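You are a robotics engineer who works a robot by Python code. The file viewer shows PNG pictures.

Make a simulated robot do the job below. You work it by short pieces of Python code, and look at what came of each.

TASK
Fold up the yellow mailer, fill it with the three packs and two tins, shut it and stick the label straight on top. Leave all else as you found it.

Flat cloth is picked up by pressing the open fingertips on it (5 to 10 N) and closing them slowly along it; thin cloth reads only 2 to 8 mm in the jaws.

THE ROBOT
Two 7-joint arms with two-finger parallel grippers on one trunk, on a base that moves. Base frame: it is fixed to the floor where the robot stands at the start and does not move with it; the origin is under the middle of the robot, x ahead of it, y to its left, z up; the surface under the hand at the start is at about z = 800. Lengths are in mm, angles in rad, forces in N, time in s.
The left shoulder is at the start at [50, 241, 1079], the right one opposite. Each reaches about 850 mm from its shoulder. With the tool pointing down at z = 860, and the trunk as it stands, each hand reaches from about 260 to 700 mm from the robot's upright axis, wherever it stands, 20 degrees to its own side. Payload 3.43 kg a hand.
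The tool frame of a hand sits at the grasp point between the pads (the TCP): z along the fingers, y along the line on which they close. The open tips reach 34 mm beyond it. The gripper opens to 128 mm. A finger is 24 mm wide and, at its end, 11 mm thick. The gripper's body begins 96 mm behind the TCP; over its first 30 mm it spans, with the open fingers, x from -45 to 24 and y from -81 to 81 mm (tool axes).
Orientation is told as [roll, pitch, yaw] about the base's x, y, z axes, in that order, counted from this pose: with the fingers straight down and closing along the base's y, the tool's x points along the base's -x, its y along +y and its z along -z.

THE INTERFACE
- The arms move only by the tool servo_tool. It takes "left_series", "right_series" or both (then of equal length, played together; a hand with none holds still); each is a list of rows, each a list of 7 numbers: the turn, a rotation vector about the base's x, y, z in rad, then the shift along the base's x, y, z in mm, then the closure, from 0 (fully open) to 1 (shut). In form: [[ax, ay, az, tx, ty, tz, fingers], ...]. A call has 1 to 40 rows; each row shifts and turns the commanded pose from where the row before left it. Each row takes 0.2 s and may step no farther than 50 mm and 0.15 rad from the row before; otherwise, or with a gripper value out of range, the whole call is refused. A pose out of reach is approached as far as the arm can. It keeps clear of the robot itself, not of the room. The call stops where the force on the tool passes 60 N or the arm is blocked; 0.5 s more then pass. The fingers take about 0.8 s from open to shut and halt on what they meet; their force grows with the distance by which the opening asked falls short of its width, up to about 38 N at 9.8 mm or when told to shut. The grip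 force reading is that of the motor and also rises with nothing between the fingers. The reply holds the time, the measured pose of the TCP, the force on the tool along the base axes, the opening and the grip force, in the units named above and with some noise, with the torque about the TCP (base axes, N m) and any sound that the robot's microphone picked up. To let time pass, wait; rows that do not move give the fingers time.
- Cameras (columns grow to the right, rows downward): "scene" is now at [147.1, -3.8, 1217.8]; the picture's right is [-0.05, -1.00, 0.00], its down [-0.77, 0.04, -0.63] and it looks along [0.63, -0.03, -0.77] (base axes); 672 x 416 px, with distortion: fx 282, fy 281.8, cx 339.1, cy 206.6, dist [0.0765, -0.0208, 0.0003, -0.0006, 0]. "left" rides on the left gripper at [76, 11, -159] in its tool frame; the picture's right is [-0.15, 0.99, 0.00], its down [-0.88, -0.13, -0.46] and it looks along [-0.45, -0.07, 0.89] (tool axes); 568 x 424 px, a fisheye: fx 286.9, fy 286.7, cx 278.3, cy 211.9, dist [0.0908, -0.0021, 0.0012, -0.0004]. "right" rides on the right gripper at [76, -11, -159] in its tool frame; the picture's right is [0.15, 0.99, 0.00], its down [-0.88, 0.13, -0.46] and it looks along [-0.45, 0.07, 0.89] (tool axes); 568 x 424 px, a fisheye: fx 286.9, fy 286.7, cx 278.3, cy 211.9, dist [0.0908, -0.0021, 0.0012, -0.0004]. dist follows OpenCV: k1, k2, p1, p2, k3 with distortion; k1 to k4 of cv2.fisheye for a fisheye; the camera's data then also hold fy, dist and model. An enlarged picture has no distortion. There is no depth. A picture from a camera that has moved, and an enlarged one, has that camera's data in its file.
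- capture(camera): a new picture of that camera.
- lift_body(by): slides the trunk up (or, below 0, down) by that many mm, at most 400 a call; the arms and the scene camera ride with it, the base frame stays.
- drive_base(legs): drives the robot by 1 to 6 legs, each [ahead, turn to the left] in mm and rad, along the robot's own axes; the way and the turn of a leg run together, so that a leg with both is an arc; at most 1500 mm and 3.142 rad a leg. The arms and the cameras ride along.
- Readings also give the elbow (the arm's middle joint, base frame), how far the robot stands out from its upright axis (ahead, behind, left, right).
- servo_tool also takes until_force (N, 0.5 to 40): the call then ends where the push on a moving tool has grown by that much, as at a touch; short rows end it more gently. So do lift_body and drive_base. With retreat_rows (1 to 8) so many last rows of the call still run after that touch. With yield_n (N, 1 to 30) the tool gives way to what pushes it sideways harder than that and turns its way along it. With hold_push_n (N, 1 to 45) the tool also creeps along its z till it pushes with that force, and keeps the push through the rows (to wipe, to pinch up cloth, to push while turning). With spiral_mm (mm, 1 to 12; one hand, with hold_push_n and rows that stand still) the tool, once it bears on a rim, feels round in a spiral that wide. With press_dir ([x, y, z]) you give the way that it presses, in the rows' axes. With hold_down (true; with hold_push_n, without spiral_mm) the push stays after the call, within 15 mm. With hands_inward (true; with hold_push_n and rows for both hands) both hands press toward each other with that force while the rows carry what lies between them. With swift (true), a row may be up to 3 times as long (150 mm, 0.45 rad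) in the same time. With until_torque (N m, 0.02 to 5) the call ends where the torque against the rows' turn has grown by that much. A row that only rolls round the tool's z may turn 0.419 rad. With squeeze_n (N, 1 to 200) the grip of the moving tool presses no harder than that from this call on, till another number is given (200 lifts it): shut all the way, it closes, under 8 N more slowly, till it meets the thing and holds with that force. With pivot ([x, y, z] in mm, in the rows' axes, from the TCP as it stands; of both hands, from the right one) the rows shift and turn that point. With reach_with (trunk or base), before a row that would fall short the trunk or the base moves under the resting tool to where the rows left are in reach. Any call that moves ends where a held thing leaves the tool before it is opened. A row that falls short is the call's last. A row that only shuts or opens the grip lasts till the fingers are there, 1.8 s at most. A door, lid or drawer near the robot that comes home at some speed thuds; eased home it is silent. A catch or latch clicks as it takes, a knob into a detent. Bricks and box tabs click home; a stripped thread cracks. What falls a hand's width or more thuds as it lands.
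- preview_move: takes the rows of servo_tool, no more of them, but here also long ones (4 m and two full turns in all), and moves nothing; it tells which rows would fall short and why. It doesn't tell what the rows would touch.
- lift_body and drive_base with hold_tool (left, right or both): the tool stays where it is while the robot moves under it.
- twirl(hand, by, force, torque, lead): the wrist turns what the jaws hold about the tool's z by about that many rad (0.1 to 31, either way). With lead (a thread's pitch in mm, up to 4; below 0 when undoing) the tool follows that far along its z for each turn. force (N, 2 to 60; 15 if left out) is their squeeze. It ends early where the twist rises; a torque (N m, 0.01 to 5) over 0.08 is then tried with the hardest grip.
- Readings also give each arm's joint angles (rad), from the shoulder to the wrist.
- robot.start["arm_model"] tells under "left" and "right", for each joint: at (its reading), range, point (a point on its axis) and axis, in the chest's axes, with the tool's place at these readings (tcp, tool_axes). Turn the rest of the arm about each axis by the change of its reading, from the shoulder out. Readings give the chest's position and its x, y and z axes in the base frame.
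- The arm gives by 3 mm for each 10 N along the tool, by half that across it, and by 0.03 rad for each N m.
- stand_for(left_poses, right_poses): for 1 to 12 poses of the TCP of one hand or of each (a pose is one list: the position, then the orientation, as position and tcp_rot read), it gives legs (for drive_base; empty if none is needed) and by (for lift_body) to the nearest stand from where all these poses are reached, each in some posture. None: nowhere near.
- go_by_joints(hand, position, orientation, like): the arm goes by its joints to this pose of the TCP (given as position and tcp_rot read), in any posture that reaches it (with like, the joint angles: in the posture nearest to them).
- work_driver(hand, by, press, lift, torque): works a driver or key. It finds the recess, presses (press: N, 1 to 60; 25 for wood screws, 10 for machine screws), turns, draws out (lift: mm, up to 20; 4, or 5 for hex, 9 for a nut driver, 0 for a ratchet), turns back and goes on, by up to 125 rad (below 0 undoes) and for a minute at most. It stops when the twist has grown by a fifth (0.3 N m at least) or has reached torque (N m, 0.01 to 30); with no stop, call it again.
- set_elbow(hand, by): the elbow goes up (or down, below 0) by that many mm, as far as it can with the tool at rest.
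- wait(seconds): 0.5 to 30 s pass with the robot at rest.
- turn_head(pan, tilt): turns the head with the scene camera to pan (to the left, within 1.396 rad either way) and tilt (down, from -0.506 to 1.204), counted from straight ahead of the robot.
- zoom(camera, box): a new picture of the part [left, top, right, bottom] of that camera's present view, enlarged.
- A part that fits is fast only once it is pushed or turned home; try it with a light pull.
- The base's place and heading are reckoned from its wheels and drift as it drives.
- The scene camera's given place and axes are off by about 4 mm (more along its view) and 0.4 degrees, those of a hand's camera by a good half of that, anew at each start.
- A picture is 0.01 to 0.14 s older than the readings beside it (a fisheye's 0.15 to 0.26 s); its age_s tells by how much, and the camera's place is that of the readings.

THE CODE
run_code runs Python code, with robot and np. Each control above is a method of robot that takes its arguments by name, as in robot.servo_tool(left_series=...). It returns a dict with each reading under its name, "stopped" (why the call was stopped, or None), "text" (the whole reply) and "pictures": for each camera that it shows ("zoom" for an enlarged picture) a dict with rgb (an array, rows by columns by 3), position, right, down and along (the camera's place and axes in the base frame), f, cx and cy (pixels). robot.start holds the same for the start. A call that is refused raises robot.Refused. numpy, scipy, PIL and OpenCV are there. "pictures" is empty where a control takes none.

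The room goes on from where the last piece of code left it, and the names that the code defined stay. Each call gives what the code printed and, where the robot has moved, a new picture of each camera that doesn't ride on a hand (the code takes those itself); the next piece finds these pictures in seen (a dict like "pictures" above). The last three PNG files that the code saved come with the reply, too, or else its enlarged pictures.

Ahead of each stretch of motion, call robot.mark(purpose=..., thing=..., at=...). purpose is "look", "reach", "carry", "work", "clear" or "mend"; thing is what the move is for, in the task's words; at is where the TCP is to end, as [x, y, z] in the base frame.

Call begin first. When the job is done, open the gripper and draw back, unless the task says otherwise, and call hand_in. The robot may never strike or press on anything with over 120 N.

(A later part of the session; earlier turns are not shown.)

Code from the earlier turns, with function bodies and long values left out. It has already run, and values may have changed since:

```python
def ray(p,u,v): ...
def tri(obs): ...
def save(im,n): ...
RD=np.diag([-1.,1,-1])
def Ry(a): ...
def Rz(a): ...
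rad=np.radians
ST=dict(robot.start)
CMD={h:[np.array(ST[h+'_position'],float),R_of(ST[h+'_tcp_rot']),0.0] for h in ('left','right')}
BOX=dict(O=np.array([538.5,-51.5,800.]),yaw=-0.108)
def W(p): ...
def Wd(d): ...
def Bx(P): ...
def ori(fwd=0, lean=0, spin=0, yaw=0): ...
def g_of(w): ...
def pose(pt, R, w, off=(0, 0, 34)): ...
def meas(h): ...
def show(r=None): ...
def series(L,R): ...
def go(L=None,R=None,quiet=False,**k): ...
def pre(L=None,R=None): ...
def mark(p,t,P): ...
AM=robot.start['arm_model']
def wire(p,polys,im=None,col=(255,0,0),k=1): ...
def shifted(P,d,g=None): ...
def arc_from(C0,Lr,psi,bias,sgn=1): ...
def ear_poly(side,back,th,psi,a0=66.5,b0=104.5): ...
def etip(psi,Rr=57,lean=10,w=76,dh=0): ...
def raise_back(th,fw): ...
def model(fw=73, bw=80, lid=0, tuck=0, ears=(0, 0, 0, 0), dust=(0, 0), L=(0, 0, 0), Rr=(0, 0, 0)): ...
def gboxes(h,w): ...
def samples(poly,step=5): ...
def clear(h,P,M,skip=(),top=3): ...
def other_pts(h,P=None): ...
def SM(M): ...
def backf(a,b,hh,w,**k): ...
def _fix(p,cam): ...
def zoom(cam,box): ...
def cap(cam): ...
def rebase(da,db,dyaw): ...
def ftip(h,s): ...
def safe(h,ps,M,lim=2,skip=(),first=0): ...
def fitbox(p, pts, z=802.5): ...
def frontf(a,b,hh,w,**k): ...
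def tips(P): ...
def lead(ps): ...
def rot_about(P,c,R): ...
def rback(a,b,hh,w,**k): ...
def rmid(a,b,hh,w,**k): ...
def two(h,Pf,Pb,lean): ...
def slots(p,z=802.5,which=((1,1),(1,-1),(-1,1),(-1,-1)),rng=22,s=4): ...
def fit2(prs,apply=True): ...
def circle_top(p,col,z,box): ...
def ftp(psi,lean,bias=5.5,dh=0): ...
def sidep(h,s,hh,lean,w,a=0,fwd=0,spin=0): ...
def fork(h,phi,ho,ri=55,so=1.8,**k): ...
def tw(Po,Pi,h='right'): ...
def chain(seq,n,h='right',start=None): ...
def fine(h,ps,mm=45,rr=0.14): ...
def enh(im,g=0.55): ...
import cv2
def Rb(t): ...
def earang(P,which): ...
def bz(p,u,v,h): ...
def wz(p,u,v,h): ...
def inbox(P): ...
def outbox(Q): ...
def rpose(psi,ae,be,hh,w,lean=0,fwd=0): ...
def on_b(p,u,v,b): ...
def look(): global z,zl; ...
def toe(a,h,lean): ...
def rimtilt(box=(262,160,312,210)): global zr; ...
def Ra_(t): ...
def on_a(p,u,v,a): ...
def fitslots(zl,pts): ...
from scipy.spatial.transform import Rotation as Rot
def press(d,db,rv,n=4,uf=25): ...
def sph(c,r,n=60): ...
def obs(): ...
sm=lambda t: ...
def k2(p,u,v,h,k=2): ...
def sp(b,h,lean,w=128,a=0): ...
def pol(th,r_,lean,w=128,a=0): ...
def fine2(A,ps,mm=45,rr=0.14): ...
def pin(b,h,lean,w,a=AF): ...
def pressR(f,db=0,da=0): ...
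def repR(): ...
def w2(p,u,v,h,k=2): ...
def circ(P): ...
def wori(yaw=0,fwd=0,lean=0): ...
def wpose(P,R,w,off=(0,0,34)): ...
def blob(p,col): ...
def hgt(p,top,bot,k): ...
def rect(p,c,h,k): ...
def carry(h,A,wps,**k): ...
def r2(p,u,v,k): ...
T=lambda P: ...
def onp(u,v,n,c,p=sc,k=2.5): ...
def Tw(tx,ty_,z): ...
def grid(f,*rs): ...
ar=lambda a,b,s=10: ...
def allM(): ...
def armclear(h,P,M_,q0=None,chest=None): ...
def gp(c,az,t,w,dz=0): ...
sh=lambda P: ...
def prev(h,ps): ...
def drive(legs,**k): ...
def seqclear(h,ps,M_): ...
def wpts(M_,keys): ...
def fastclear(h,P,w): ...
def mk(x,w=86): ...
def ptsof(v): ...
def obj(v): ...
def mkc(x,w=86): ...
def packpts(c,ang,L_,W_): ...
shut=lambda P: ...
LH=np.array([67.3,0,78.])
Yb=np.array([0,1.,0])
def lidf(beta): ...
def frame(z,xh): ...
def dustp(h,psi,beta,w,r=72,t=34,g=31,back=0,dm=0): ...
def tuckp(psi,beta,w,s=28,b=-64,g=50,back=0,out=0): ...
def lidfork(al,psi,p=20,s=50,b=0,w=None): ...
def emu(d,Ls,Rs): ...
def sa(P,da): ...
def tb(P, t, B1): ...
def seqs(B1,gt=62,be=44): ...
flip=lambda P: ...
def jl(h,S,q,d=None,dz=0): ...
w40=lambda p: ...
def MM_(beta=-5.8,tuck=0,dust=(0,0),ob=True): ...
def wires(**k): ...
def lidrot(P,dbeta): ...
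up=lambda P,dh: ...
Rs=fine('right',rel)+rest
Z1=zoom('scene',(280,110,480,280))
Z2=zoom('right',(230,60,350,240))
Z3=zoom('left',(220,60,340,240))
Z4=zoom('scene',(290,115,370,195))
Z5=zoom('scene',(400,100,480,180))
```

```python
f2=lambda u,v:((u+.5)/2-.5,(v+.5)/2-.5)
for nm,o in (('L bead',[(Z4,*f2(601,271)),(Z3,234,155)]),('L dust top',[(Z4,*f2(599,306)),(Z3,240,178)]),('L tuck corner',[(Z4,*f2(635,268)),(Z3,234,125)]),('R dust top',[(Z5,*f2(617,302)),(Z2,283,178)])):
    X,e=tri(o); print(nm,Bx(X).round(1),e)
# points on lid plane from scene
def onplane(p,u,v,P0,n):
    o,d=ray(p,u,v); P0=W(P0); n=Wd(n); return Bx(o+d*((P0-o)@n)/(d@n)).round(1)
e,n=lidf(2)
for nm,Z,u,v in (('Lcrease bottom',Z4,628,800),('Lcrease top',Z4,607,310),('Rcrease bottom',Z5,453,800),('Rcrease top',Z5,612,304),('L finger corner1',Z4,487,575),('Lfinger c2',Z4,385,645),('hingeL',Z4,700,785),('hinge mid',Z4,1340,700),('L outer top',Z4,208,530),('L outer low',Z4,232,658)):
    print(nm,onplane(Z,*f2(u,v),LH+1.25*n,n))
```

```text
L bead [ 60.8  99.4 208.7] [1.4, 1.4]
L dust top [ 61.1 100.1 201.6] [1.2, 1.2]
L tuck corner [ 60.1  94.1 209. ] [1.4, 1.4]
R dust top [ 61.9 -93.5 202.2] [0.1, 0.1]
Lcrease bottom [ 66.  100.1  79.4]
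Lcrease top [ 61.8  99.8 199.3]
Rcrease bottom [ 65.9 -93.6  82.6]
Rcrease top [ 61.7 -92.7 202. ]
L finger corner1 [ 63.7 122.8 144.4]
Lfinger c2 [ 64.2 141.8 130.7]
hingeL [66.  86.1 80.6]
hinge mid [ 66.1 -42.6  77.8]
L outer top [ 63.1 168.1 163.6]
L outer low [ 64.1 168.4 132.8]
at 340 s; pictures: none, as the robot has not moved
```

```python
rebase(-0.8,3.3,0)
LH=np.array([67.3,0,79.5]); LW=96.6; LL=129.3
def MM_(beta=-5.8,tuck=0,dust=(0,0),ob=True):
    M_=model(fw=89.5,bw=89,lid=0,tuck=0,dust=dust,ears=(90,90,90,90),L=(90,90,90),Rr=(90,90,90))
    for k in ('fe1','fe-1','be1','be-1'): M_.pop(k)
    e,n=lidf(beta); Y=Yb; H=LH
    M_['lid']=[H-LW*Y,H-LW*Y+LL*e,H+LW*Y+LL*e,H+LW*Y]
    for sd,p_ in zip((1,-1),dust):
        d=sd*Y*np.cos(rad(p_))+n*np.sin(rad(p_))
        M_['d%d'%sd]=[H+sd*LW*Y+r_*e+t_*d for r_,t_ in ((2.5,0),(4,12),(10,26),(27,47),(55,68.3),(86,68.3),(122,0))]
    H=H+LL*e; u,_=lidf(beta+tuck)
    M_['tuck']=[H+y*Y+r_*u for y,r_ in ((-91,0),(-91,50),(-85,65),(-70,71),(70,71),(85,65),(91,50),(91,0))]
    if ob: M_.update(obs())
    return M_
for h in CMD: CMD[h]=meas(h)
CMD['left'][2]=1.0
P0={h:[CMD[h][0].copy(),CMD[h][1].copy(),1.0] for h in CMD}
B0=dict(O=BOX['O'].copy(),yaw=BOX['yaw'])
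def dfold(h,psi,beta,da=0,w=0,back=0,dm=0):
    sd=1 if h=='left' else -1; e,n=lidf(2); Wb=lambda p:B0['O']+Rz(B0['yaw'])@p; Wdb=lambda d:Rz(B0['yaw'])@d
    ax=np.cross(sd*Yb,n)
    P=rot_about(P0[h],Wb(LH+sd*LW*Yb+0.5*n),Rot.from_rotvec(Wdb(ax)*rad(psi)).as_matrix())
    P=rot_about(P,Wb(LH),Rot.from_rotvec(Wdb(-Yb)*rad(beta-2)).as_matrix())
    return [P[0]+Wdb(np.array([da,sd*dm,0.]))-back*P[1][:,2],P[1],g_of(w)]
for psi,be in ((0,2),(15,0),(30,-3),(45,-3),(60,-3),(75,-3),(88,-2),(90,0),(91,0),(92,0)):
    L_,R_=dfold('left',psi,be,w=2),dfold('right',psi,be,w=2); M=MM_(beta=be,tuck=54,dust=(psi,psi)); M['oth']=other_pts('left',L_)
    print(psi,be,tips(L_)[0],tips(R_)[0],'R',clear('right',R_,M,skip=('d-1',),top=3),'L',clear('left',L_,M,skip=('d1','oth'),top=2))
```

```text
0 2 [67.0, 130.0, 151.0] [65.0, -132.0, 151.0] R [(25, 'lid', 'tip+'), (25, 'lid', 'tip-'), (47, 'shelf', 'hous')] L [(23, 'lid', 'tip+'), (23, 'lid', 'tip-')]
15 0 [61.0, 130.0, 151.0] [59.0, -131.0, 151.0] R [(25, 'lid', 'tip+'), (25, 'lid', 'tip-'), (48, 'lid', 'fin+')] L [(23, 'lid', 'tip+'), (24, 'lid', 'tip-')]
30 -3 [56.0, 127.0, 152.0] [54.0, -128.0, 152.0] R [(25, 'lid', 'tip+'), (25, 'lid', 'tip-'), (48, 'lid', 'fin+')] L [(24, 'lid', 'tip+'), (24, 'lid', 'tip-')]
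45 -3 [49.0, 122.0, 152.0] [46.0, -122.0, 152.0] R [(25, 'lid', 'tip+'), (25, 'lid', 'tip-'), (44, 'tuck', 'fin-')] L [(24, 'lid', 'tip+'), (24, 'lid', 'tip-')]
60 -3 [43.0, 116.0, 153.0] [41.0, -115.0, 153.0] R [(25, 'lid', 'tip-'), (26, 'lid', 'tip+'), (36, 'tuck', 'fin-')] L [(24, 'lid', 'tip+'), (24, 'lid', 'tip-')]
75 -3 [39.0, 108.0, 153.0] [37.0, -107.0, 153.0] R [(25, 'lid', 'tip-'), (26, 'lid', 'tip+'), (27, 'tuck', 'fin-')] L [(24, 'lid', 'tip+'), (24, 'lid', 'tip-')]
88 -2 [36.0, 101.0, 152.0] [34.0, -99.0, 152.0] R [(22, 'tuck', 'fin-'), (25, 'lid', 'tip-'), (26, 'lid', 'tip+')] L [(21, 'tuck', 'fin+'), (24, 'lid', 'tip+')]
90 0 [33.0, 99.0, 151.0] [32.0, -98.0, 151.0] R [(21, 'tuck', 'fin-'), (25, 'lid', 'tip-'), (26, 'lid', 'tip+')] L [(20, 'tuck', 'fin+'), (24, 'lid', 'tip+')]
91 0 [33.0, 99.0, 151.0] [32.0, -97.0, 151.0] R [(21, 'tuck', 'fin-'), (22, 'oth', 'hous'), (25, 'lid', 'tip-')] L [(20, 'tuck', 'fin+'), (24, 'lid', 'tip+')]
92 0 [33.0, 98.0, 151.0] [32.0, -96.0, 151.0] R [(16, 'oth', 'hous'), (20, 'tuck', 'fin-'), (22, 'oth', 'rail')] L [(19, 'tuck', 'fin+'), (24, 'lid', 'tip+')]
at 340 s; pictures: none, as the robot has not moved
```

```python
psis=np.linspace(0,91,14)[1:]; bes=np.interp(psis,[0,30,75,91],[2,-3,-3,-1])
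FL=[dfold('left',0,2)]+[dfold('left',p,b) for p,b in zip(psis,bes)]; FR=[dfold('right',0,2)]+[dfold('right',p,b) for p,b in zip(psis,bes)]
pre(FL,FR)
for da_end in (60,85,100):
    bs=np.linspace(-1,29,6)[1:]; das=np.linspace(0,da_end,6)[1:]
    TL=[dfold('left',91,b,d) for b,d in zip(bs,das)]; TR=[dfold('right',91,b,d) for b,d in zip(bs,das)]
    print(da_end); pre(FL+TL,FR+TR)
qL=jl('left',FL[::3]+[FL[-1]]+TL[1::2]+[TL[-1]],ST['left_joint angles']); qR=jl('right',FR[::3]+[FR[-1]]+TR[1::2]+[TR[-1]],ST['right_joint angles'])
```

```text
every row is in reach
60
right hand would fall short: row 19 (row 19: joint 5 at its end (1 is at the shoulder); short by 4.0 mm and 0.035 rad; another posture of the arm reaches the last pose; with reach_with the robot looks for a place from which the rows are in reach)
85
right hand would fall short: row 19 (row 19: joint 5 at its end (1 is at the shoulder); short by 3.0 mm and 0.035 rad; another posture of the arm reaches the last pose; with reach_with the robot looks for a place from which the rows are in reach)
100
every row is in reach
  1 0.0 [ 1.25  0.55 -1.04  1.61 -1.63  1.43 -0.47] [ 576.  176. 1182.] [ 393.  392. 1082.]
  2 0.0 [ 1.23  0.58 -1.05  1.79 -1.79  1.41  0.05] [ 535.  158. 1184.] [ 388.  399. 1079.]
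  3 0.0 [ 1.25  0.52 -1.09  1.91 -2.    1.51  0.57] [ 494.  119. 1188.] [ 398.  382. 1079.]
  4 0.0 [ 1.28  0.37 -1.15  1.93 -2.17  1.7   1.04] [ 463.   64. 1190.] [ 416.  340. 1081.]
  5 0.0 [ 1.3   0.18 -1.21  1.84 -2.3   1.91  1.43] [4.480e+02 1.000e+00 1.188e+03] [ 430.  282. 1084.]
  6 0.0 [ 1.31  0.12 -1.22  1.79 -2.34  1.97  1.55] [ 446.  -21. 1185.] [ 432.  262. 1084.]
  7 0.0 [ 1.3   0.15 -1.36  1.85 -2.55  1.91  1.6 ] [ 426.  -24. 1144.] [ 430.  270. 1080.]
  8 0.0 [ 1.29  0.16 -1.52  1.85 -2.78  1.83  1.67] [ 416.  -26. 1090.] [ 428.  274. 1073.]
  9 0.0 [ 1.34  0.16 -1.67  1.83 -2.84  1.78  1.79] [ 416.  -26. 1060.] [ 432.  273. 1086.]
  1 0.0 [ 1.24  0.65 -0.79  1.11 -1.55  1.79 -1.31] [ 657. -358. 1183.] [ 377. -414. 1088.]
  2 0.0 [ 1.13  0.77 -0.75  1.38 -1.57  1.67 -0.84] [ 612. -354. 1185.] [ 348. -443. 1073.]
  3 0.0 [ 1.05  0.86 -0.73  1.66 -1.67  1.56 -0.34] [ 562. -328. 1189.] [ 323. -464. 1066.]
  4 0.0 [ 1.02  0.88 -0.74  1.89 -1.87  1.54  0.19] [ 516. -285. 1191.] [ 316. -469. 1062.]
  5 0.0 [ 1.03  0.8  -0.8   2.04 -2.11  1.67  0.69] [ 483. -229. 1189.] [ 332. -451. 1054.]
  6 0.0 [ 1.03  0.76 -0.82  2.07 -2.2   1.74  0.85] [ 474. -209. 1186.] [ 340. -441. 1050.]
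  7 0.0 [ 0.91  0.82 -0.85  2.15 -2.43  1.52  0.88] [ 454. -212. 1144.] [ 316. -454. 1033.]
  8 0.0 [ 0.77  0.85 -0.88  2.17 -2.73  1.29  0.95] [ 444. -213. 1091.] [ 292. -460. 1012.]
  9 3.8 [ 1.19  0.97 -1.47  2.14 -2.84  1.08  1.34] [ 446. -214. 1065.] [ 311. -482. 1089.]
at 340 s; pictures: scene
```

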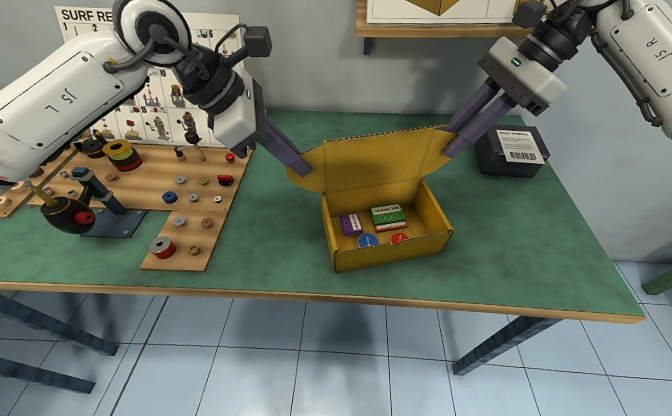

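```python
mark('work','dust flaps of the yellow mailer',FR[-1])
r=go(None,FR[:1]); 
if r['right_width']>0.8:
    r=go(FL[1:8],FR[1:8])
    print(psis[6],bes[6])
    for c in ('right','left'):
        p=cap(c); save(wire(p,wires(beta=bes[6],tuck=54,dust=(psis[6],psis[6])),k=2),f'{c}.png')
```

```text
t 340.6 stopped: None
  left tip(box) [ 66.  130.1 151.3] dcmd [-0.1  0.   0. ] drot [-0.002  0.001 -0.001] F(box) [0.9 0.4 0. ] M [-0.03, 0.04, 0.02] w 2.1 gf 38.2
  right tip(box) [  66.6 -131.6  151.3] dcmd [0.2 0.3 0.1] drot [0. 0. 0.] F(box) [-0.7 -1.  -0.1] M [-0.02, -0.03, -0.02] w 2.0 gf 38.0
  | right joints allow a turn about the tool's z of: [4.189, -1.571]
t 342.7 stopped: None
  left tip(box) [ 47.7 117.6 152.6] dcmd [ 1.2 -2.4  0.1] drot [ 0.001 -0.003 -0.003] F(box) [-0.2 -3.3 -1.2] M [-0.08, -0.11, -0.19] w 2.1 gf 37.6
  right tip(box) [  45.4 -121.2  151.2] dcmd [-0.  -0.2 -1.4] drot [ 0.007 -0.004  0.003] F(box) [0.6 3.5 0.8] M [0.03, 0.08, 0.2] w 2.0 gf 38.3
  | left joints allow a turn about the tool's z of: [3.84, -2.618]
  | right joints allow a turn about the tool's z of: [3.142, -2.793]
49.0 -3.0
at 343 s; pictures: scene, right.png, left.png
```

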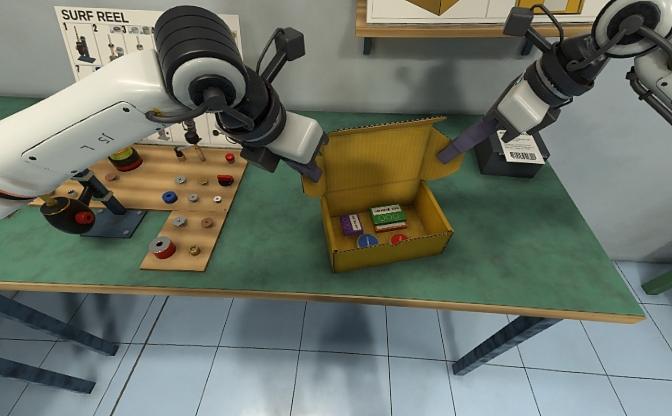

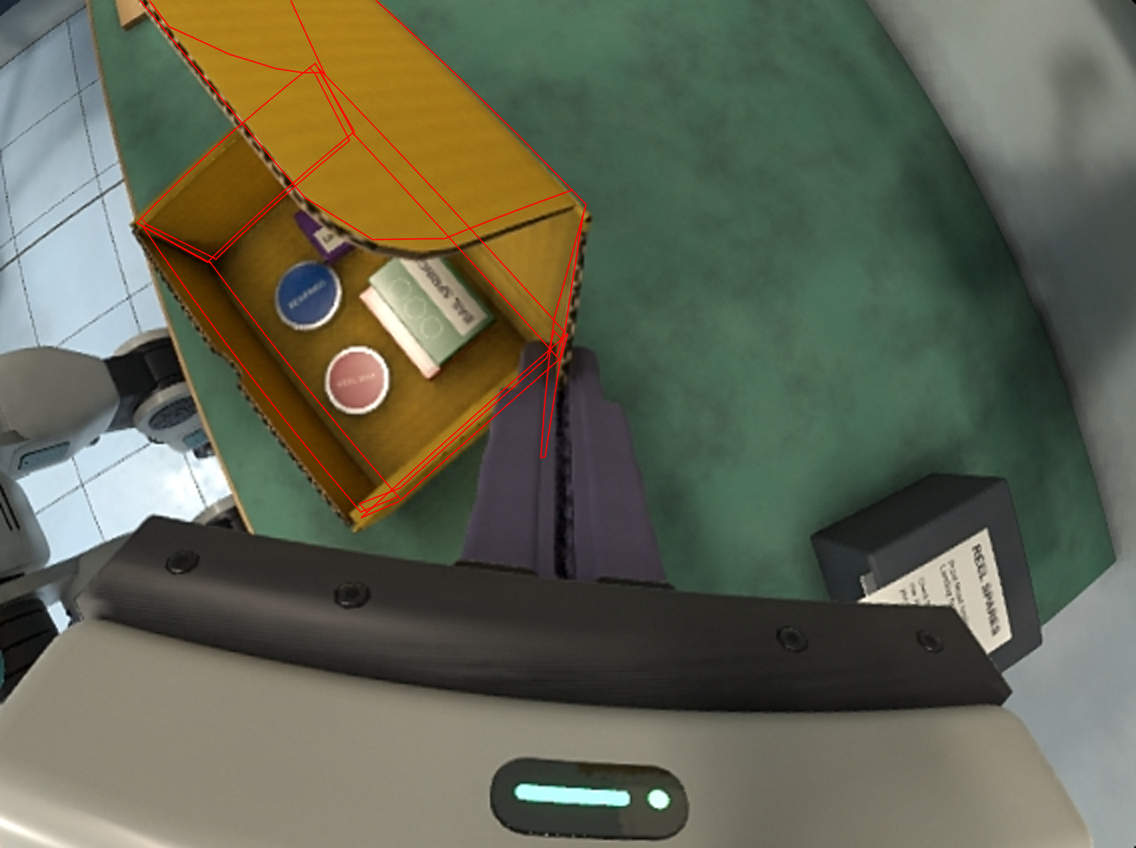

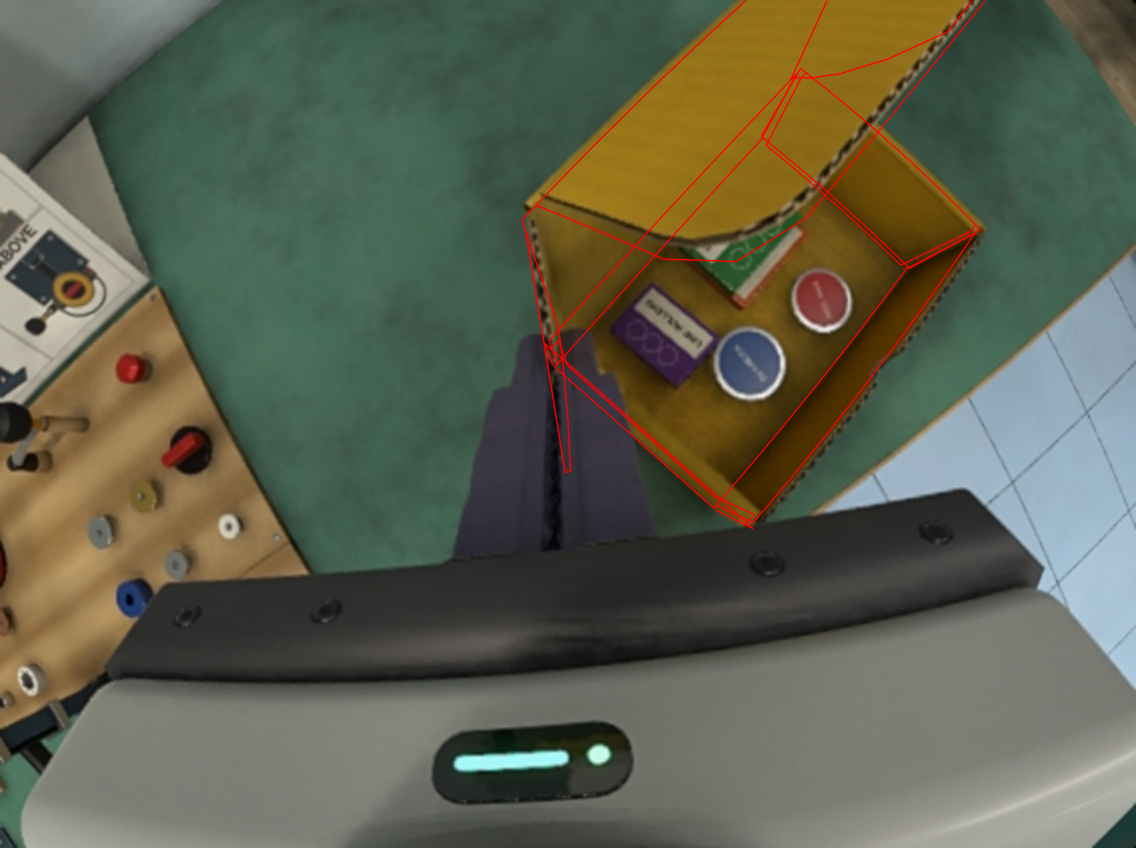

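```python
pre(FL[8:],FR[8:])
r=go(FL[8:],FR[8:])
for c in ('right','left'):
    p=cap(c); save(wire(p,wires(beta=-1,tuck=54,dust=(91,91)),k=2),f'{c}.png')
print(ST['left_joint angles'],ST['right_joint angles'],ST['chest position'])
```

```text
every row is in reach
t 344.4 stopped: None
  left tip(box) [ 35.4  96.5 152.1] dcmd [ 0.9 -1.4  0.3] drot [ 0.003  0.001 -0.001] F(box) [-0.3 -1.9 -1.2] M [-0.1, -0.07, -0.18] w 2.1 gf 37.4
  right tip(box) [ 31.  -97.3 152.1] dcmd [-1.7  0.5  0.3] drot [0.005 0.002 0.004] F(box) [ 0.4  1.8 -0.7] M [0.06, 0.1, 0.18] w 2.0 gf 38.5
  | left joints allow a turn about the tool's z of: [4.887, -1.396]
  | right joints allow a turn about the tool's z of: [2.443, -4.014]
[1.463, 0.159, -1.377, 1.787, -2.171, 1.847, 1.651] [1.052, 0.778, -0.85, 2.084, -2.176, 1.714, 0.866] [81.5, 1.6, 1158.7]
at 344 s; pictures: scene, right.png, left.png
```

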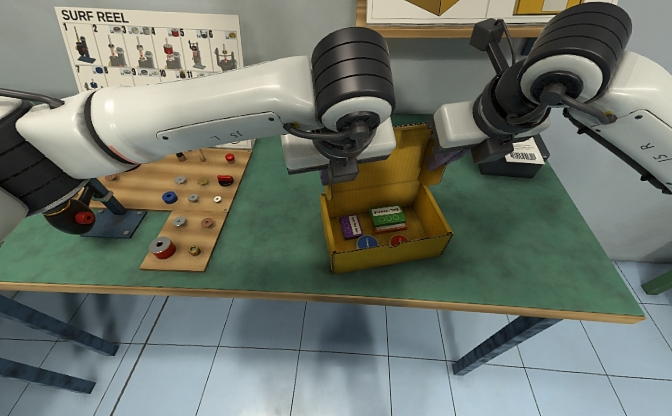

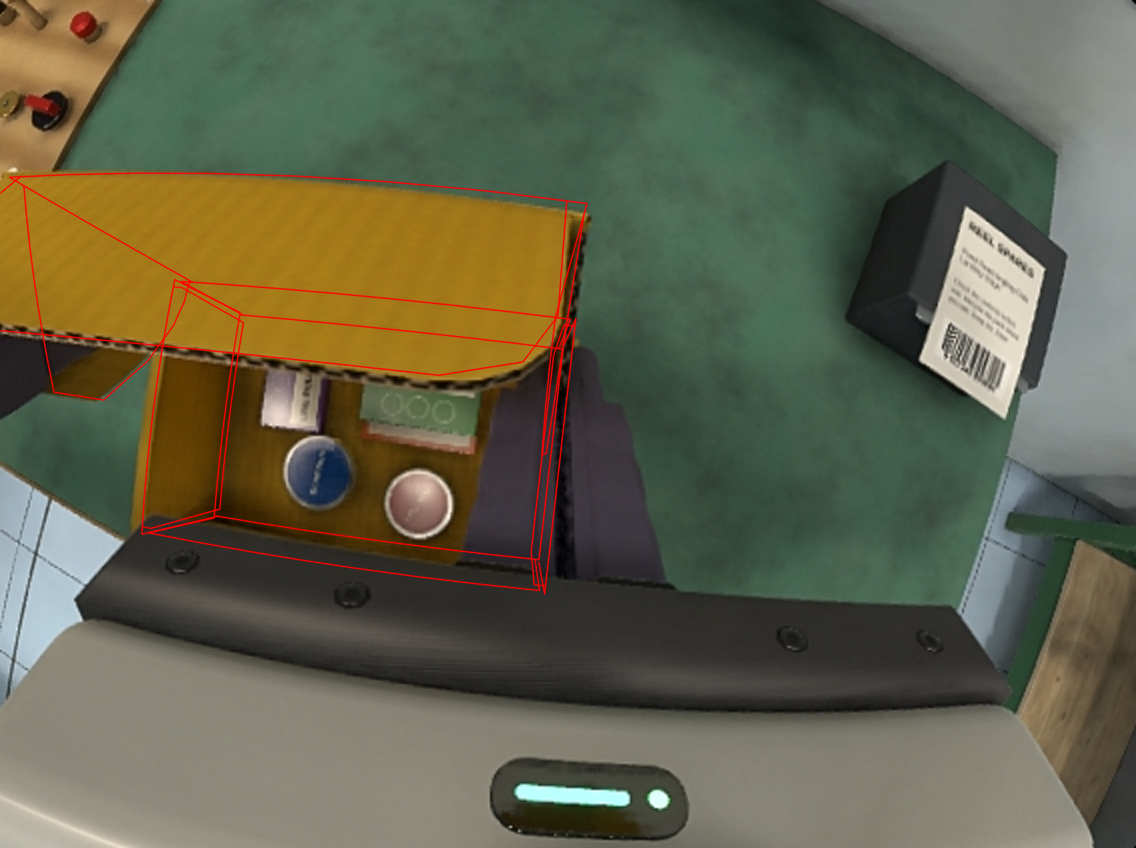

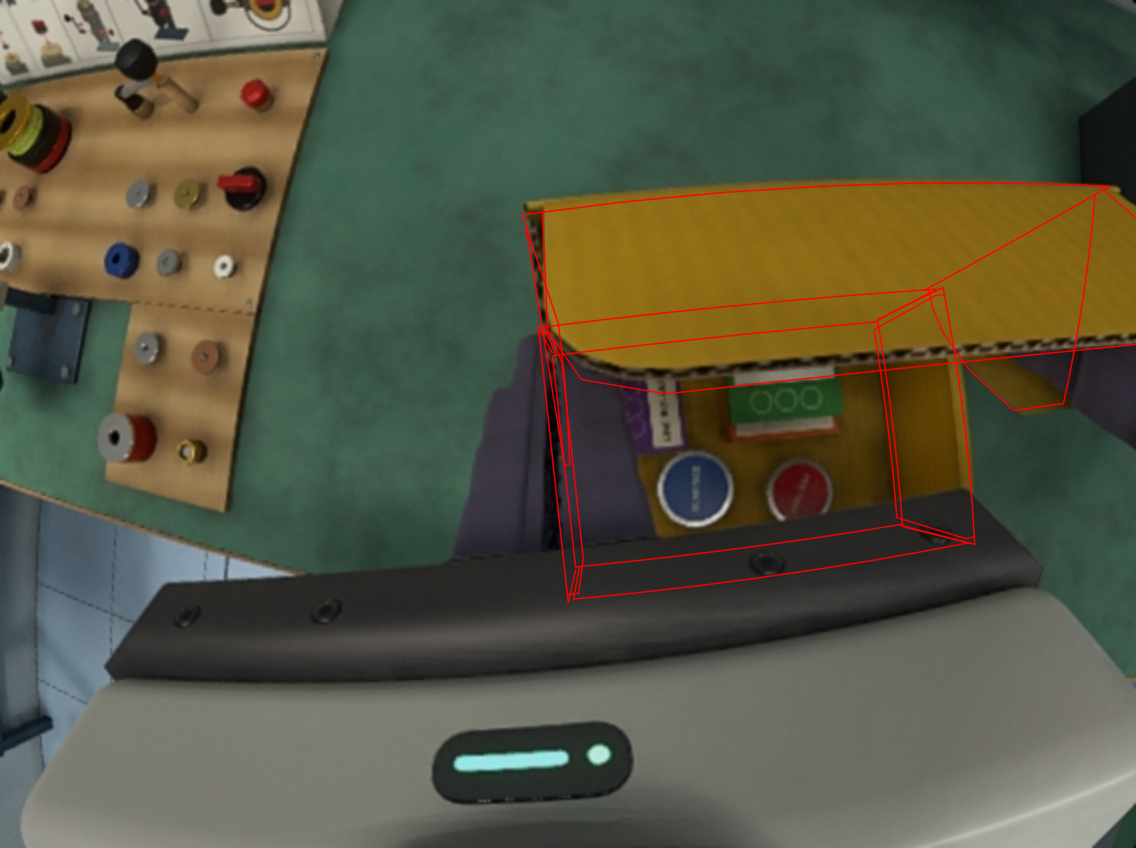

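```python
def tilt(b0,b1,d0,d1,n,psL=91,psR=91.5):
    bs=np.linspace(b0,b1,n+1)[1:]; ds=np.linspace(d0,d1,n+1)[1:]
    return [dfold('left',psL,b,d) for b,d in zip(bs,ds)],[dfold('right',psR,b,d) for b,d in zip(bs,ds)]
for b1,d1 in ((29,85),(29,100),(30,100),(31,110),(32,120),(33,130)):
    TL,TR=tilt(-1,b1,0,d1,8); print(b1,d1,end=' '); pre(TL,TR)
TL,TR=tilt(-1,29,0,100,8)
for back in (30,45):
  for be2,d2 in ((45,100),(45,110),(48,110)):
    L2=[TL[-1]]*4+tilt(29,be2,100,d2,3)[0]; 
    R2=[dfold('right',91.5,29,100,w=14)]+[dfold('right',91.5,29,100,w=16,back=back*k/3) for k in (1,2,3)]; R2+=[R2[-1]]*3
    print(back,be2,d2,end=' '); pre(TL+L2,TR+R2)
```

```text
29 85 right hand would fall short: row 8 (row 8: joint 5 at its end (1 is at the shoulder); short by 5.0 mm and 0.035 rad; another posture of the arm reaches the last pose; with reach_with the robot looks for a place from which the rows are in reach)
29 100 right hand would fall short: row 8 (row 8: joint 5 at its end (1 is at the shoulder); short by 4.0 mm and 0.017 rad; another posture of the arm reaches the last pose; with reach_with the robot looks for a place from which the rows are in reach)
30 100 right hand would fall short: row 8 (row 8: joint 5 at its end (1 is at the shoulder); short by 7.0 mm and 0.035 rad; another posture of the arm reaches the last pose; with reach_with the robot looks for a place from which the rows are in reach)
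31 110 right hand would fall short: row 8 (row 8: joint 5 at its end (1 is at the shoulder); short by 9.0 mm and 0.052 rad; another posture of the arm reaches the last pose; with reach_with the robot looks for a place from which the rows are in reach)
32 120 right hand would fall short: row 8 (row 8: joint 5 at its end (1 is at the shoulder); short by 12.0 mm and 0.07 rad; another posture of the arm reaches the last pose; with reach_with the robot looks for a place from which the rows are in reach)
33 130 right hand would fall short: row 8 (row 8: joint 5 at its end (1 is at the shoulder); short by 13.0 mm and 0.07 rad; another posture of the arm reaches the last pose; with reach_with the robot looks for a place from which the rows are in reach)
30 45 100 right hand would fall short: row 8 (row 8: joint 5 at its end (1 is at the shoulder); short by 4.0 mm and 0.017 rad; another posture of the arm reaches the last pose; with reach_with the robot looks for a place from which the rows are in reach)
30 45 110 right hand would fall short: row 8 (row 8: joint 5 at its end (1 is at the shoulder); short by 4.0 mm and 0.017 rad; another posture of the arm reaches the last pose; with reach_with the robot looks for a place from which the rows are in reach)
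30 48 110 right hand would fall short: row 8 (row 8: joint 5 at its end (1 is at the shoulder); short by 4.0 mm and 0.017 rad; another posture of the arm reaches the last pose; with reach_with the robot looks for a place from which the rows are in reach)
45 45 100 right hand would fall short: row 8 (row 8: joint 5 at its end (1 is at the shoulder); short by 4.0 mm and 0.017 rad; another posture of the arm reaches the last pose; with reach_with the robot looks for a place from which the rows are in reach)
45 45 110 right hand would fall short: row 8 (row 8: joint 5 at its end (1 is at the shoulder); short by 4.0 mm and 0.017 rad; another posture of the arm reaches the last pose; with reach_with the robot looks for a place from which the rows are in reach)
45 48 110 right hand would fall short: row 8 (row 8: joint 5 at its end (1 is at the shoulder); short by 4.0 mm and 0.017 rad; another posture of the arm reaches the last pose; with reach_with the robot looks for a place from which the rows are in reach)
at 344 s; pictures: scene
```

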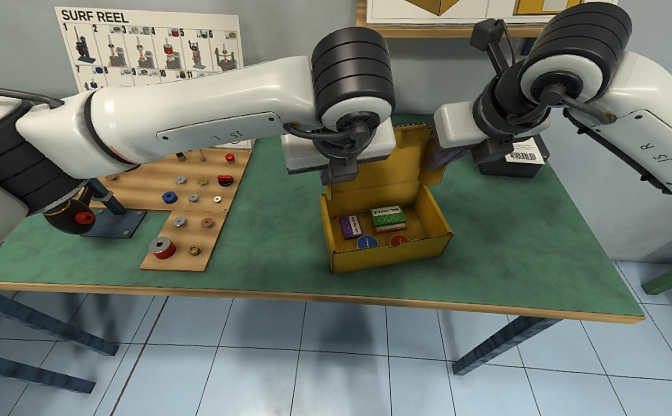

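```python
def mv(P,da,db,dy):
    Rm=Rz(dy); O1=B0['O']+Rz(B0['yaw'])@np.array([da,db,0.]); return [O1+Rm@(P[0]-B0['O']),Rm@P[1],P[2]]
import re
def maxb(h,da,db,dy,bfull=33,bend=50):
    bs=np.arange(3,bend+1,3.); S=[]
    for b in bs:
        t=min(1,(b+1)/(bfull+1)); S.append(mv(dfold(h,91.2,b),da*t,db*t,dy*t))
    r=robot.preview_move(**series(S if h=='left' else None,S if h=='right' else None))['text']
    m=re.search(r'rows? (\d+)',r) if 'short' in r else None
    return (bs[int(m.group(1))-2],re.search(r'\(row \d+: ([^;]*)',r).group(1)[:22]) if m else (bend,'')
for da in (70,100):
    for db in (0,40):
        for dy in (0,-0.08,-0.16):
            print(da,db,dy,maxb('left',da,db,dy),maxb('right',da,db,dy))
```

```text
70 0 0 (50, '') (np.float64(27.0), 'joint 5 at its end (1 ')
70 0 -0.08 (50, '') (np.float64(27.0), 'joint 5 at its end (1 ')
70 0 -0.16 (50, '') (np.float64(24.0), 'joint 5 at its end (1 ')
70 40 0 (50, '') (np.float64(24.0), 'joint 5 at its end (1 ')
70 40 -0.08 (50, '') (np.float64(30.0), 'joint 3, 5 at its end ')
70 40 -0.16 (50, '') (np.float64(33.0), 'joint 3, 5 at its end ')
100 0 0 (50, '') (np.float64(27.0), 'joint 5 at its end (1 ')
100 0 -0.08 (50, '') (np.float64(27.0), 'joint 5 at its end (1 ')
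100 0 -0.16 (50, '') (np.float64(30.0), 'joint 3, 5 at its end ')
100 40 0 (50, '') (np.float64(27.0), 'joint 5 at its end (1 ')
100 40 -0.08 (50, '') (np.float64(30.0), 'joint 3, 5 at its end ')
100 40 -0.16 (50, '') (np.float64(36.0), 'joint 3, 5 at its end ')
at 344 s; pictures: scene
```

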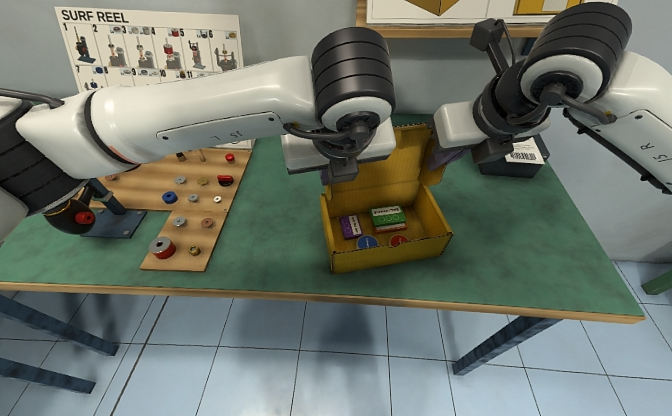

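```python
def lidfork(al,psi,p=20,s=50,b=0,w=None):
    e,n=lidf(90-al); u,m=lidf(90-al+psi)
    A=LH+(LL-p)*e-1.25*n; B=LH+LL*e+s*u-1.25*m; d=A-B; w0=np.linalg.norm(d); y=d/w0
    z=np.array([y[2],0,-y[0]]); w=w0 if w is None else w
    R=frame(z,Yb); return pose(A+b*Yb-y*w/2,R,w)
class at_box:
    def __init__(s,da,db,dy): s.a=(da,db,dy)
    def __enter__(s): s.o=dict(BOX); BOX.update(O=B0['O'].copy(),yaw=B0['yaw']); rebase(*s.a)
    def __exit__(s,*a): BOX.update(s.o)
print(np.round(AM['right']['range'],2).tolist())
with at_box(100,40,-0.16):
    print(BOX)
    for al,ps in ((52,54),(46,75),(40,95),(36,107),(30,107),(22,100)):
        P=lidfork(al,ps); z=Rz(-BOX['yaw'])@P[1][:,2]; M=MM_(beta=90-al,tuck=ps,dust=(90,90))
        q,e,el,wr,cl=armclear('right',P,obs(),[1.0,0.6,-0.8,1.6,-1.5,1.5,-1.3])
        print(al,ps,tips(P),'tilt',round(np.degrees(np.arctan2(z[0],-z[2]))),'w',round(128*(1-P[2])),q.round(2),e,wr,cl,clear('right',P,M,top=3))
    M=MM_(beta=40,tuck=54,dust=(90,90)); M['oth']=other_pts('right',lidfork(45,75))
    for lean in (-45,-55):
      for spin in (0,180):
        P=pose((82,30,35),ori(10,lean,spin),0)
        q,e,el,wr,cl=armclear('left',P,obs(),[1.2,0.5,-1.0,1.4,-1.5,1.5,1.5 if spin else -1.5]); print(lean,spin,q.round(2),e,el,wr,cl,clear('left',P,M,top=3))
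```

```text
[[-1.15, 2.97], [-0.4, 2.57], [-2.57, 2.57], [0.03, 2.51], [-2.86, 2.86], [-2.01, 2.01], [-3.0, 3.0]]
{'O': array([652.27715282, -49.52146793, 800.        ]), 'yaw': np.float64(-0.01830612064965978)}
52 54 [[-62.0, 0.0, 181.0], [1.0, 0.0, 166.0]] tilt -13 w 65 [ 1.58 -0.03 -1.19  0.67 -1.72  1.99 -0.84] 0.0 [ 682.  -45. 1237.] [(134, 'shelf'), (187, 'brack')] [(1, 'tuck', 'tip-'), (2, 'lid', 'tip+'), (16, 'tuck', 'tip+')]
46 75 [[-67.0, -0.0, 149.0], [-8.0, -0.0, 159.0]] tilt 9 w 60 [ 1.39  0.22 -1.11  1.44 -1.97  1.88 -0.48] 0.0 [ 572.  -44. 1221.] [(215, 'shelf'), (270, 'brack')] [(1, 'tuck', 'tip-'), (2, 'lid', 'tip+'), (12, 'tuck', 'tip+')]
40 95 [[-61.0, -0.0, 122.0], [-16.0, 0.0, 151.0]] tilt 32 w 54 [ 1.24  0.33 -1.19  1.88 -2.37  1.8  -0.28] 0.0 [ 472.  -43. 1166.] [(274, 'disp'), (292, 'shelf')] [(1, 'tuck', 'tip-'), (2, 'lid', 'tip+'), (7, 'tuck', 'tip+')]
36 107 [[-55.0, -0.0, 109.0], [-20.0, -0.0, 145.0]] tilt 46 w 50 [ 1.06  0.35 -1.22  2.05 -2.78  1.8  -0.26] 0.0 [ 420.  -43. 1113.] [(267, 'disp'), (330, 'shelf')] [(1, 'tuck', 'tip-'), (2, 'lid', 'tip+'), (4, 'tuck', 'tip+')]
30 107 [[-57.0, -0.0, 96.0], [-27.0, -0.0, 135.0]] tilt 52 w 50 [ 1.17  0.4  -1.46  2.09 -2.84  1.73 -0.05] 0.0 [ 397.  -42. 1080.] [(271, 'disp'), (317, 'shelf')] [(1, 'tuck', 'tip-'), (2, 'lid', 'tip+'), (4, 'tuck', 'tip+')]
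22 100 [[-64.0, 0.0, 79.0], [-34.0, 0.0, 122.0]] tilt 54 w 52 [ 1.27  0.4  -1.64  2.11 -2.84  1.69  0.11] 0.0 [ 385.  -42. 1059.] [(277, 'disp'), (307, 'shelf')] [(-2, 'f', 'tip-'), (1, 'tuck', 'tip-'), (2, 'lid', 'tip+')]
-45 0 [ 1.12  0.2  -0.97  0.78 -1.55  1.1  -2.8 ] 0.0 [ 413.  288. 1035.] [ 690.  173. 1023.] [(122, 'parts'), (155, 'spool')] [(-10, 'b', 'fin+'), (-9, 'lid', 'fin+'), (-7, 'b', 'fin-')]
-45 180 [ 1.12  0.2  -0.97  0.78 -1.55  1.1   0.34] 0.0 [ 413.  288. 1035.] [ 690.  172. 1023.] [(122, 'parts'), (155, 'spool')] [(-10, 'b', 'fin-'), (-9, 'lid', 'fin-'), (-7, 'b', 'fin+')]
-55 0 [ 1.04  0.19 -0.84  0.71 -1.44  1.11 -2.98] 0.0 [ 404.  288. 1016.] [690. 202. 988.] [(81, 'parts'), (120, 'board')] [(-10, 'o1', 'fin+'), (-9, 'b', 'fin+'), (-9, 'lid', 'fin-')]
-55 180 [ 1.04  0.19 -0.84  0.71 -1.44  1.11  0.16] 0.0 [ 404.  288. 1016.] [690. 202. 988.] [(81, 'parts'), (120, 'board')] [(-10, 'o1', 'fin-'), (-9, 'b', 'fin-'), (-9, 'lid', 'fin+')]
at 344 s; pictures: none, as the robot has not moved
```

```python
def fork(al,psi,tilt,w,s=50,b=15):
    e,n=lidf(90-al); u,m=lidf(90-al+psi); B=LH+LL*e+s*u-1.25*m; t=rad(tilt)
    y=np.array([np.cos(t),0,np.sin(t)]); z=np.array([y[2],0,-y[0]])
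    return pose(B+b*Yb+y*w/2,frame(z,Yb),w)
with at_box(100,40,-0.16):
    q=[1.0,0.6,-0.8,1.6,-1.5,1.5,-1.3]
    for al,ps,t,w in ((52,54,14,62),(46,75,17,60),(40,95,22,57),(36,107,25,55),(27,105,28,54)):
        P=fork(al,ps,t,w); M=MM_(beta=90-al,tuck=ps,dust=(90,90))
        q,e,el,wr,cl=armclear('right',P,obs(),q)
        print(al,ps,tips(P),q.round(2),e,wr,cl[0],clear('right',P,M,top=3))
    M=MM_(beta=40,tuck=54,dust=(90,90)); M['oth']=other_pts('right',fork(36,107,25,55))
    for lean in (-40,-50):
      for spin in (180,135):
        P=pose((82,15,35),ori(-3,lean,spin),0)
        q,e,el,wr,cl=armclear('left',P,obs(),[1.2,0.5,-1.0,1.4,-1.5,1.5,1.5 if spin else -1.5]); print(lean,spin,q.round(2),e,el,wr,cl,clear('left',P,M,top=3))
    # label poses
    for nm,tip,yw in (('disp',(705,-440,874),-0.17),('mid',(620,-260,930),-0.1),('box',W((-42,-24,97)),BOX['yaw'])):
        for fw in (80,88):
            R=Rz(yw)@Ry(-rad(fw))@Rz(rad(90))@RD; P=wpose(tip,R,10)
            for q0 in ([0.3,0.5,0,1.8,0,-0.8,0],):
                q,e,el,wr,cl=armclear('right',P,obs(),q0); print(nm,fw,q.round(2),e,el,wr,cl[0],clear('right',P,obs(),top=1))
```

```text
52 54 [[-62.0, 15.0, 181.0], [-2.0, 15.0, 196.0]] [ 1.45  0.18 -1.1   1.46 -2.    1.9  -0.45] 0.0 [ 555.  -29. 1250.] (245, 'shelf') [(-1, 'tuck', 'tip-'), (18, 'lid', 'tip+'), (18, 'tuck', 'tip+')]
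46 75 [[-67.0, 15.0, 149.0], [-9.0, 15.0, 167.0]] [ 1.38  0.22 -1.14  1.57 -2.06  1.85 -0.39] 0.0 [ 536.  -29. 1216.] (247, 'shelf') [(1, 'tuck', 'tip-'), (6, 'lid', 'tip+'), (11, 'tuck', 'tip+')]
40 95 [[-61.0, 15.0, 122.0], [-9.0, 15.0, 144.0]] [ 1.33  0.26 -1.2   1.67 -2.17  1.78 -0.34] 0.0 [ 517.  -29. 1183.] (255, 'shelf') [(1, 'tuck', 'tip-'), (2, 'lid', 'tip+'), (14, 'tuck', 'tip+')]
36 107 [[-55.0, 15.0, 109.0], [-5.0, 15.0, 132.0]] [ 1.3   0.28 -1.23  1.7  -2.24  1.74 -0.31] 0.0 [ 509.  -29. 1165.] (258, 'shelf') [(1, 'lid', 'tip+'), (1, 'tuck', 'tip-'), (19, 'tuck', 'tip+')]
27 105 [[-60.0, 15.0, 90.0], [-12.0, 15.0, 115.0]] [ 1.26  0.3  -1.27  1.77 -2.32  1.72 -0.26] 0.0 [ 490.  -28. 1141.] (272, 'shelf') [(-2, 'lid', 'tip+'), (1, 'tuck', 'tip-'), (6, 'f', 'tip-')]
-40 180 [ 1.36 -0.1  -1.29  0.13 -1.19  1.29  0.06] 17.7 [ 433.  193. 1100.] [ 724.  144. 1044.] [(152, 'parts'), (168, 'poster')] [(3, 'b', 'tip+'), (3, 'b', 'tip-'), (5, 'b', 'fin+')]
-40 135 [ 1.35 -0.1  -1.18  0.13 -1.3   1.3  -0.72] 17.7 [ 432.  193. 1100.] [ 724.  144. 1044.] [(152, 'parts'), (168, 'poster')] [(-3, 'b', 'fin+'), (-3, 'lid', 'fin+'), (0, 'b', 'tip+')]
-50 180 [ 1.31 -0.05 -1.24  0.13 -1.06  1.28 -0.06] 19.6 [ 431.  209. 1085.] [ 721.  176. 1013.] [(113, 'parts'), (148, 'board')] [(3, 'b', 'tip+'), (3, 'b', 'tip-'), (5, 'b', 'fin+')]
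-50 135 [ 1.3  -0.05 -1.13  0.13 -1.16  1.29 -0.84] 19.6 [ 431.  209. 1085.] [ 721.  176. 1013.] [(113, 'parts'), (148, 'board')] [(-3, 'b', 'fin+'), (-2, 'lid', 'fin+'), (-1, 'b', 'tip+')]
disp 80 [ 0.01  0.79 -0.2   1.75 -0.41 -0.46 -0.34] 0.0 [ 153. -458.  938.] [ 446. -392.  921.] (184, 'disp') [(3, 'disp', 'tip+')]
disp 88 [-0.04  0.51  0.02  1.66 -0.66 -0.21 -0.4 ] 0.0 [ 141. -390.  887.] [ 442. -392.  883.] (184, 'disp') [(3, 'disp', 'tip-')]
mid 80 [-0.05  0.67 -0.45  2.28 -0.54 -0.96 -0.48] 0.0 [ 138. -425.  910.] [ 357. -231.  977.] (318, 'disp') [(131, 'disp', 'tip+')]
mid 88 [-0.15  0.57 -0.4   2.2  -0.83 -0.77 -0.34] 0.0 [ 110. -401.  894.] [ 353. -231.  939.] (314, 'disp') [(129, 'disp', 'tip+')]
box 80 [ 0.09  0.23 -0.86  2.06 -0.91 -1.08 -0.52] 0.0 [ 173. -297.  856.] [345. -66. 944.] (299, 'board') [(261, 'shelf', 'tip-')]
box 88 [ 0.04  0.24 -0.86  1.97 -1.16 -0.96 -0.32] 0.0 [ 158. -299.  855.] [341. -66. 906.] (289, 'board') [(263, 'shelf', 'tip-')]
at 344 s; pictures: none, as the robot has not moved
```

```python
for da,db,dy in ((60,40,-0.16),(60,50,-0.18),(65,55,-0.2),(50,50,-0.2),(70,50,-0.16)):
    print(da,db,dy,maxb('left',da,db,dy),maxb('right',da,db,dy))
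    with at_box(da,db,dy):
        M=MM_(beta=40,tuck=54,dust=(90,90)); M['oth']=other_pts('right',fork(36,107,25,55))
        P=pose((82,20,35),ori(-2,-45,180),0)
        q,e,el,wr,cl=armclear('left',P,obs(),[1.2,0.5,-1.0,1.4,-1.5,1.5,1.5]); print('   stop',q.round(2),e,el,wr,cl,clear('left',P,M,skip=('b','lid'),top=2))
        P=fork(27,105,28,54); q,e,el,wr,cl=armclear('right',P,obs(),[1.0,0.6,-0.8,1.6,-1.5,1.5,-1.3]); print('   fork',q.round(2),e,wr)
        R=Rz(BOX['yaw'])@Ry(-rad(80))@Rz(rad(90))@RD; P=wpose(W((-42,-24,97)),R,10)
        q,e,el,wr,cl=armclear('right',P,obs(),[0.3,0.5,0,1.8,0,-0.8,0]); print('   label',q.round(2),e,el,wr)
```

```text
60 40 -0.16 (50, '') (np.float64(33.0), 'joint 3, 5 at its end ')
   stop [ 1.18  0.09 -0.96  0.57 -1.48  1.32  0.23] 0.0 [ 423.  254. 1052.] [ 707.  159. 1026.] [(129, 'parts'), (163, 'board')] [(7, 'd1', 'fin-'), (10, 'o1', 'fin-')]
   fork [ 1.2   0.32 -1.24  1.93 -2.35  1.82 -0.19] 0.0 [ 451.  -34. 1141.]
   label [-0.02  0.27 -0.89  2.16 -0.99 -1.1  -0.52] 0.0 [ 139. -307.  855.] [305. -72. 944.]
60 50 -0.18 (50, '') (np.float64(39.0), 'joint 3, 5 at its end ')
   stop [ 1.19  0.09 -0.96  0.55 -1.47  1.34  0.19] 0.0 [ 424.  256. 1054.] [ 709.  167. 1026.] [(126, 'parts'), (162, 'board')] [(7, 'd1', 'fin-'), (10, 'o1', 'fin-')]
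   fork [ 1.21  0.28 -1.26  1.9  -2.35  1.83 -0.16] 0.0 [ 450.  -21. 1141.]
   label [-0.    0.23 -0.92  2.13 -1.03 -1.14 -0.51] 0.0 [ 143. -293.  853.] [303. -56. 944.]
65 55 -0.2 (50, '') (np.float64(42.0), 'joint 3, 5 at its end ')
   stop [ 1.23  0.04 -0.95  0.41 -1.46  1.37  0.1 ] 0.0 [ 428.  240. 1066.] [ 718.  170. 1026.] [(126, 'parts'), (160, 'poster')] [(7, 'd1', 'fin-'), (10, 'o1', 'fin-')]
   fork [ 1.23  0.26 -1.27  1.87 -2.35  1.82 -0.14] 0.0 [ 454.  -12. 1141.]
   label [ 0.02  0.19 -0.94  2.1  -1.05 -1.17 -0.5 ] 0.0 [ 150. -283.  852.] [307. -44. 944.]
50 50 -0.2 (50, '') (np.float64(39.0), 'joint 3, 5 at its end ')
   stop [ 1.17  0.12 -0.96  0.62 -1.47  1.34  0.22] 0.0 [ 421.  263. 1048.] [ 704.  163. 1026.] [(127, 'parts'), (162, 'board')] [(7, 'd1', 'fin-'), (10, 'o1', 'fin-')]
   fork [ 1.24  0.29 -1.3   1.93 -2.32  1.83 -0.09] 0.0 [ 440.  -20. 1141.]
   label [-0.03  0.22 -0.94  2.14 -1.08 -1.16 -0.5 ] 0.0 [ 135. -290.  852.] [293. -51. 944.]
70 50 -0.16 (50, '') (np.float64(36.0), 'joint 3, 5 at its end ')
   stop [ 1.22  0.06 -0.95  0.46 -1.47  1.34  0.16] 0.0 [ 427.  246. 1062.] [ 715.  170. 1026.] [(126, 'parts'), (161, 'board')] [(7, 'd1', 'fin-'), (10, 'o1', 'fin-')]
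   fork [ 1.32  0.31 -1.36  1.88 -2.26  1.72 -0.13] 0.0 [ 459.  -23. 1141.]
   label [ 0.02  0.24 -0.9   2.12 -0.99 -1.11 -0.52] 0.0 [ 150. -296.  854.] [313. -60. 944.]
at 344 s; pictures: scene
```

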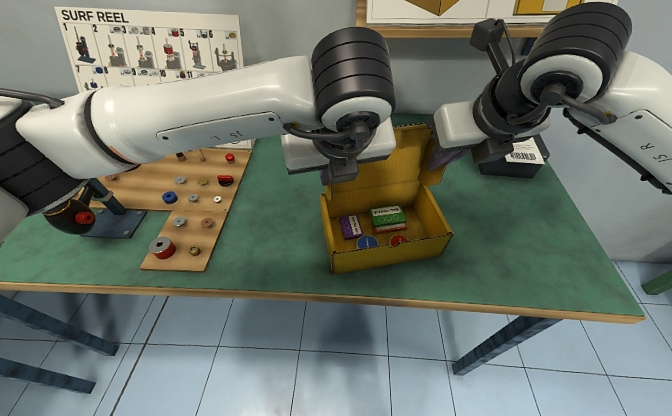

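```python
MV=(58,52,-0.19)
def df(h,b,t=1,psi=None,**k): return mv(dfold(h,(90.6 if h=='left' else 91.4) if psi is None else psi,b,**k),*(np.array(MV)*t))
def plan(bR,bL,n=9):
    bs=np.linspace(-1,bR,n+1)[1:]; ts=np.linspace(0,1,n+1)[1:]
    TL=[df('left',b,t) for b,t in zip(bs,ts)]; TR=[df('right',b,t) for b,t in zip(bs,ts)]
    return TL,TR
for bR in (34,36,38):
    TL,TR=plan(bR,46)
    R2=[df('right',bR,w=14)]+[df('right',bR-2*k,w=16,back=20*k) for k in (1,2,3)]
    print(bR,end=' '); pre(TL,TR); pre(TL+[TL[-1]]*4,TR+R2)
TL,TR=plan(36,46)
with at_box(*MV):
    for b in (36,42,46,50):
        P=df('left',b,w=2); print(b,clear('left',P,MM_(beta=b,tuck=54,dust=(91,91)),skip=('d1',),top=3))
    for back in (0,20,40,60):
        P=df('right',36,w=16,back=back); print(back,tips(P),clear('right',P,MM_(beta=46,tuck=54,dust=(91,91)),top=3))
```

```text
34 every row is in reach
every row is in reach
36 every row is in reach
every row is in reach
38 every row is in reach
every row is in reach
36 [(20, 'tuck', 'fin+'), (24, 'lid', 'tip+'), (24, 'lid', 'tip-')]
42 [(17, 'i1', 'tip-'), (17, 'o1', 'tip-'), (20, 'i1', 'tip+')]
46 [(12, 'i1', 'tip-'), (12, 'o1', 'tip-'), (15, 'i1', 'tip+')]
50 [(6, 'i1', 'tip-'), (6, 'o1', 'tip-'), (11, 'i1', 'tip+')]
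0 [[-4.0, -90.0, 117.0], [-4.0, -106.0, 116.0]] [(-8, 'tuck', 'fin-'), (6, 'd-1', 'tip-'), (9, 'd-1', 'tip+')]
20 [[-22.0, -89.0, 124.0], [-22.0, -105.0, 124.0]] [(-8, 'tuck', 'fin-'), (7, 'd-1', 'tip-'), (9, 'd-1', 'tip+')]
40 [[-40.0, -89.0, 132.0], [-41.0, -105.0, 132.0]] [(-8, 'tuck', 'fin-'), (0, 'tuck', 'tip-'), (11, 'd-1', 'tip-')]
60 [[-59.0, -89.0, 140.0], [-59.0, -105.0, 140.0]] [(-4, 'tuck', 'tip-'), (4, 'tuck', 'fin-'), (14, 'tuck', 'tip+')]
at 344 s; pictures: scene
```

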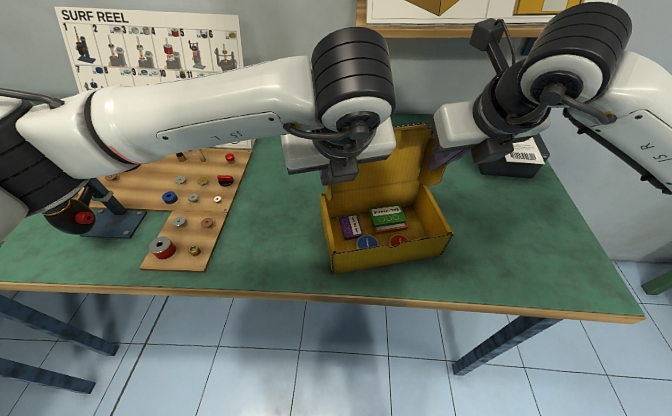

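```python
TL,TR=plan(38,46,9)
mark('work','lid of the yellow mailer',TR[-1])
r=go(TL[:5],TR[:5],quiet=True)
t=5/9; be=-1+39*t
BOX.update(O=B0['O'].copy(),yaw=B0['yaw']); rebase(*(np.array(MV)*t)); show(r)
for c in ('right','left','scene'):
    p=cap(c); save(wire(p,wires(beta=be,tuck=54,dust=(91,91)),k=2),f'{c}.png')
```

```text
t 345.8 stopped: None
  left tip(box) [ 10.5  95.8 133.8] dcmd [ 0.4 -2.  -0.7] drot [-0.001  0.001 -0.01 ] F(box) [-1.4 -2.9  0.8] M [-0.1, -0.12, -0.29] w 2.1 gf 38.1
  right tip(box) [  7.4 -97.6 133.9] dcmd [-1.2  0.  -0.1] drot [-0.001 -0.003  0.008] F(box) [0.2 3.  0.1] M [-0.17, 0.24, 0.18] w 2.0 gf 37.8
  | left joints allow a turn about the tool's z of: [3.84, -1.396]
  | right joints allow a turn about the tool's z of: [1.92, -5.236]
at 346 s; pictures: scene, right.png, left.png, scene.png
```

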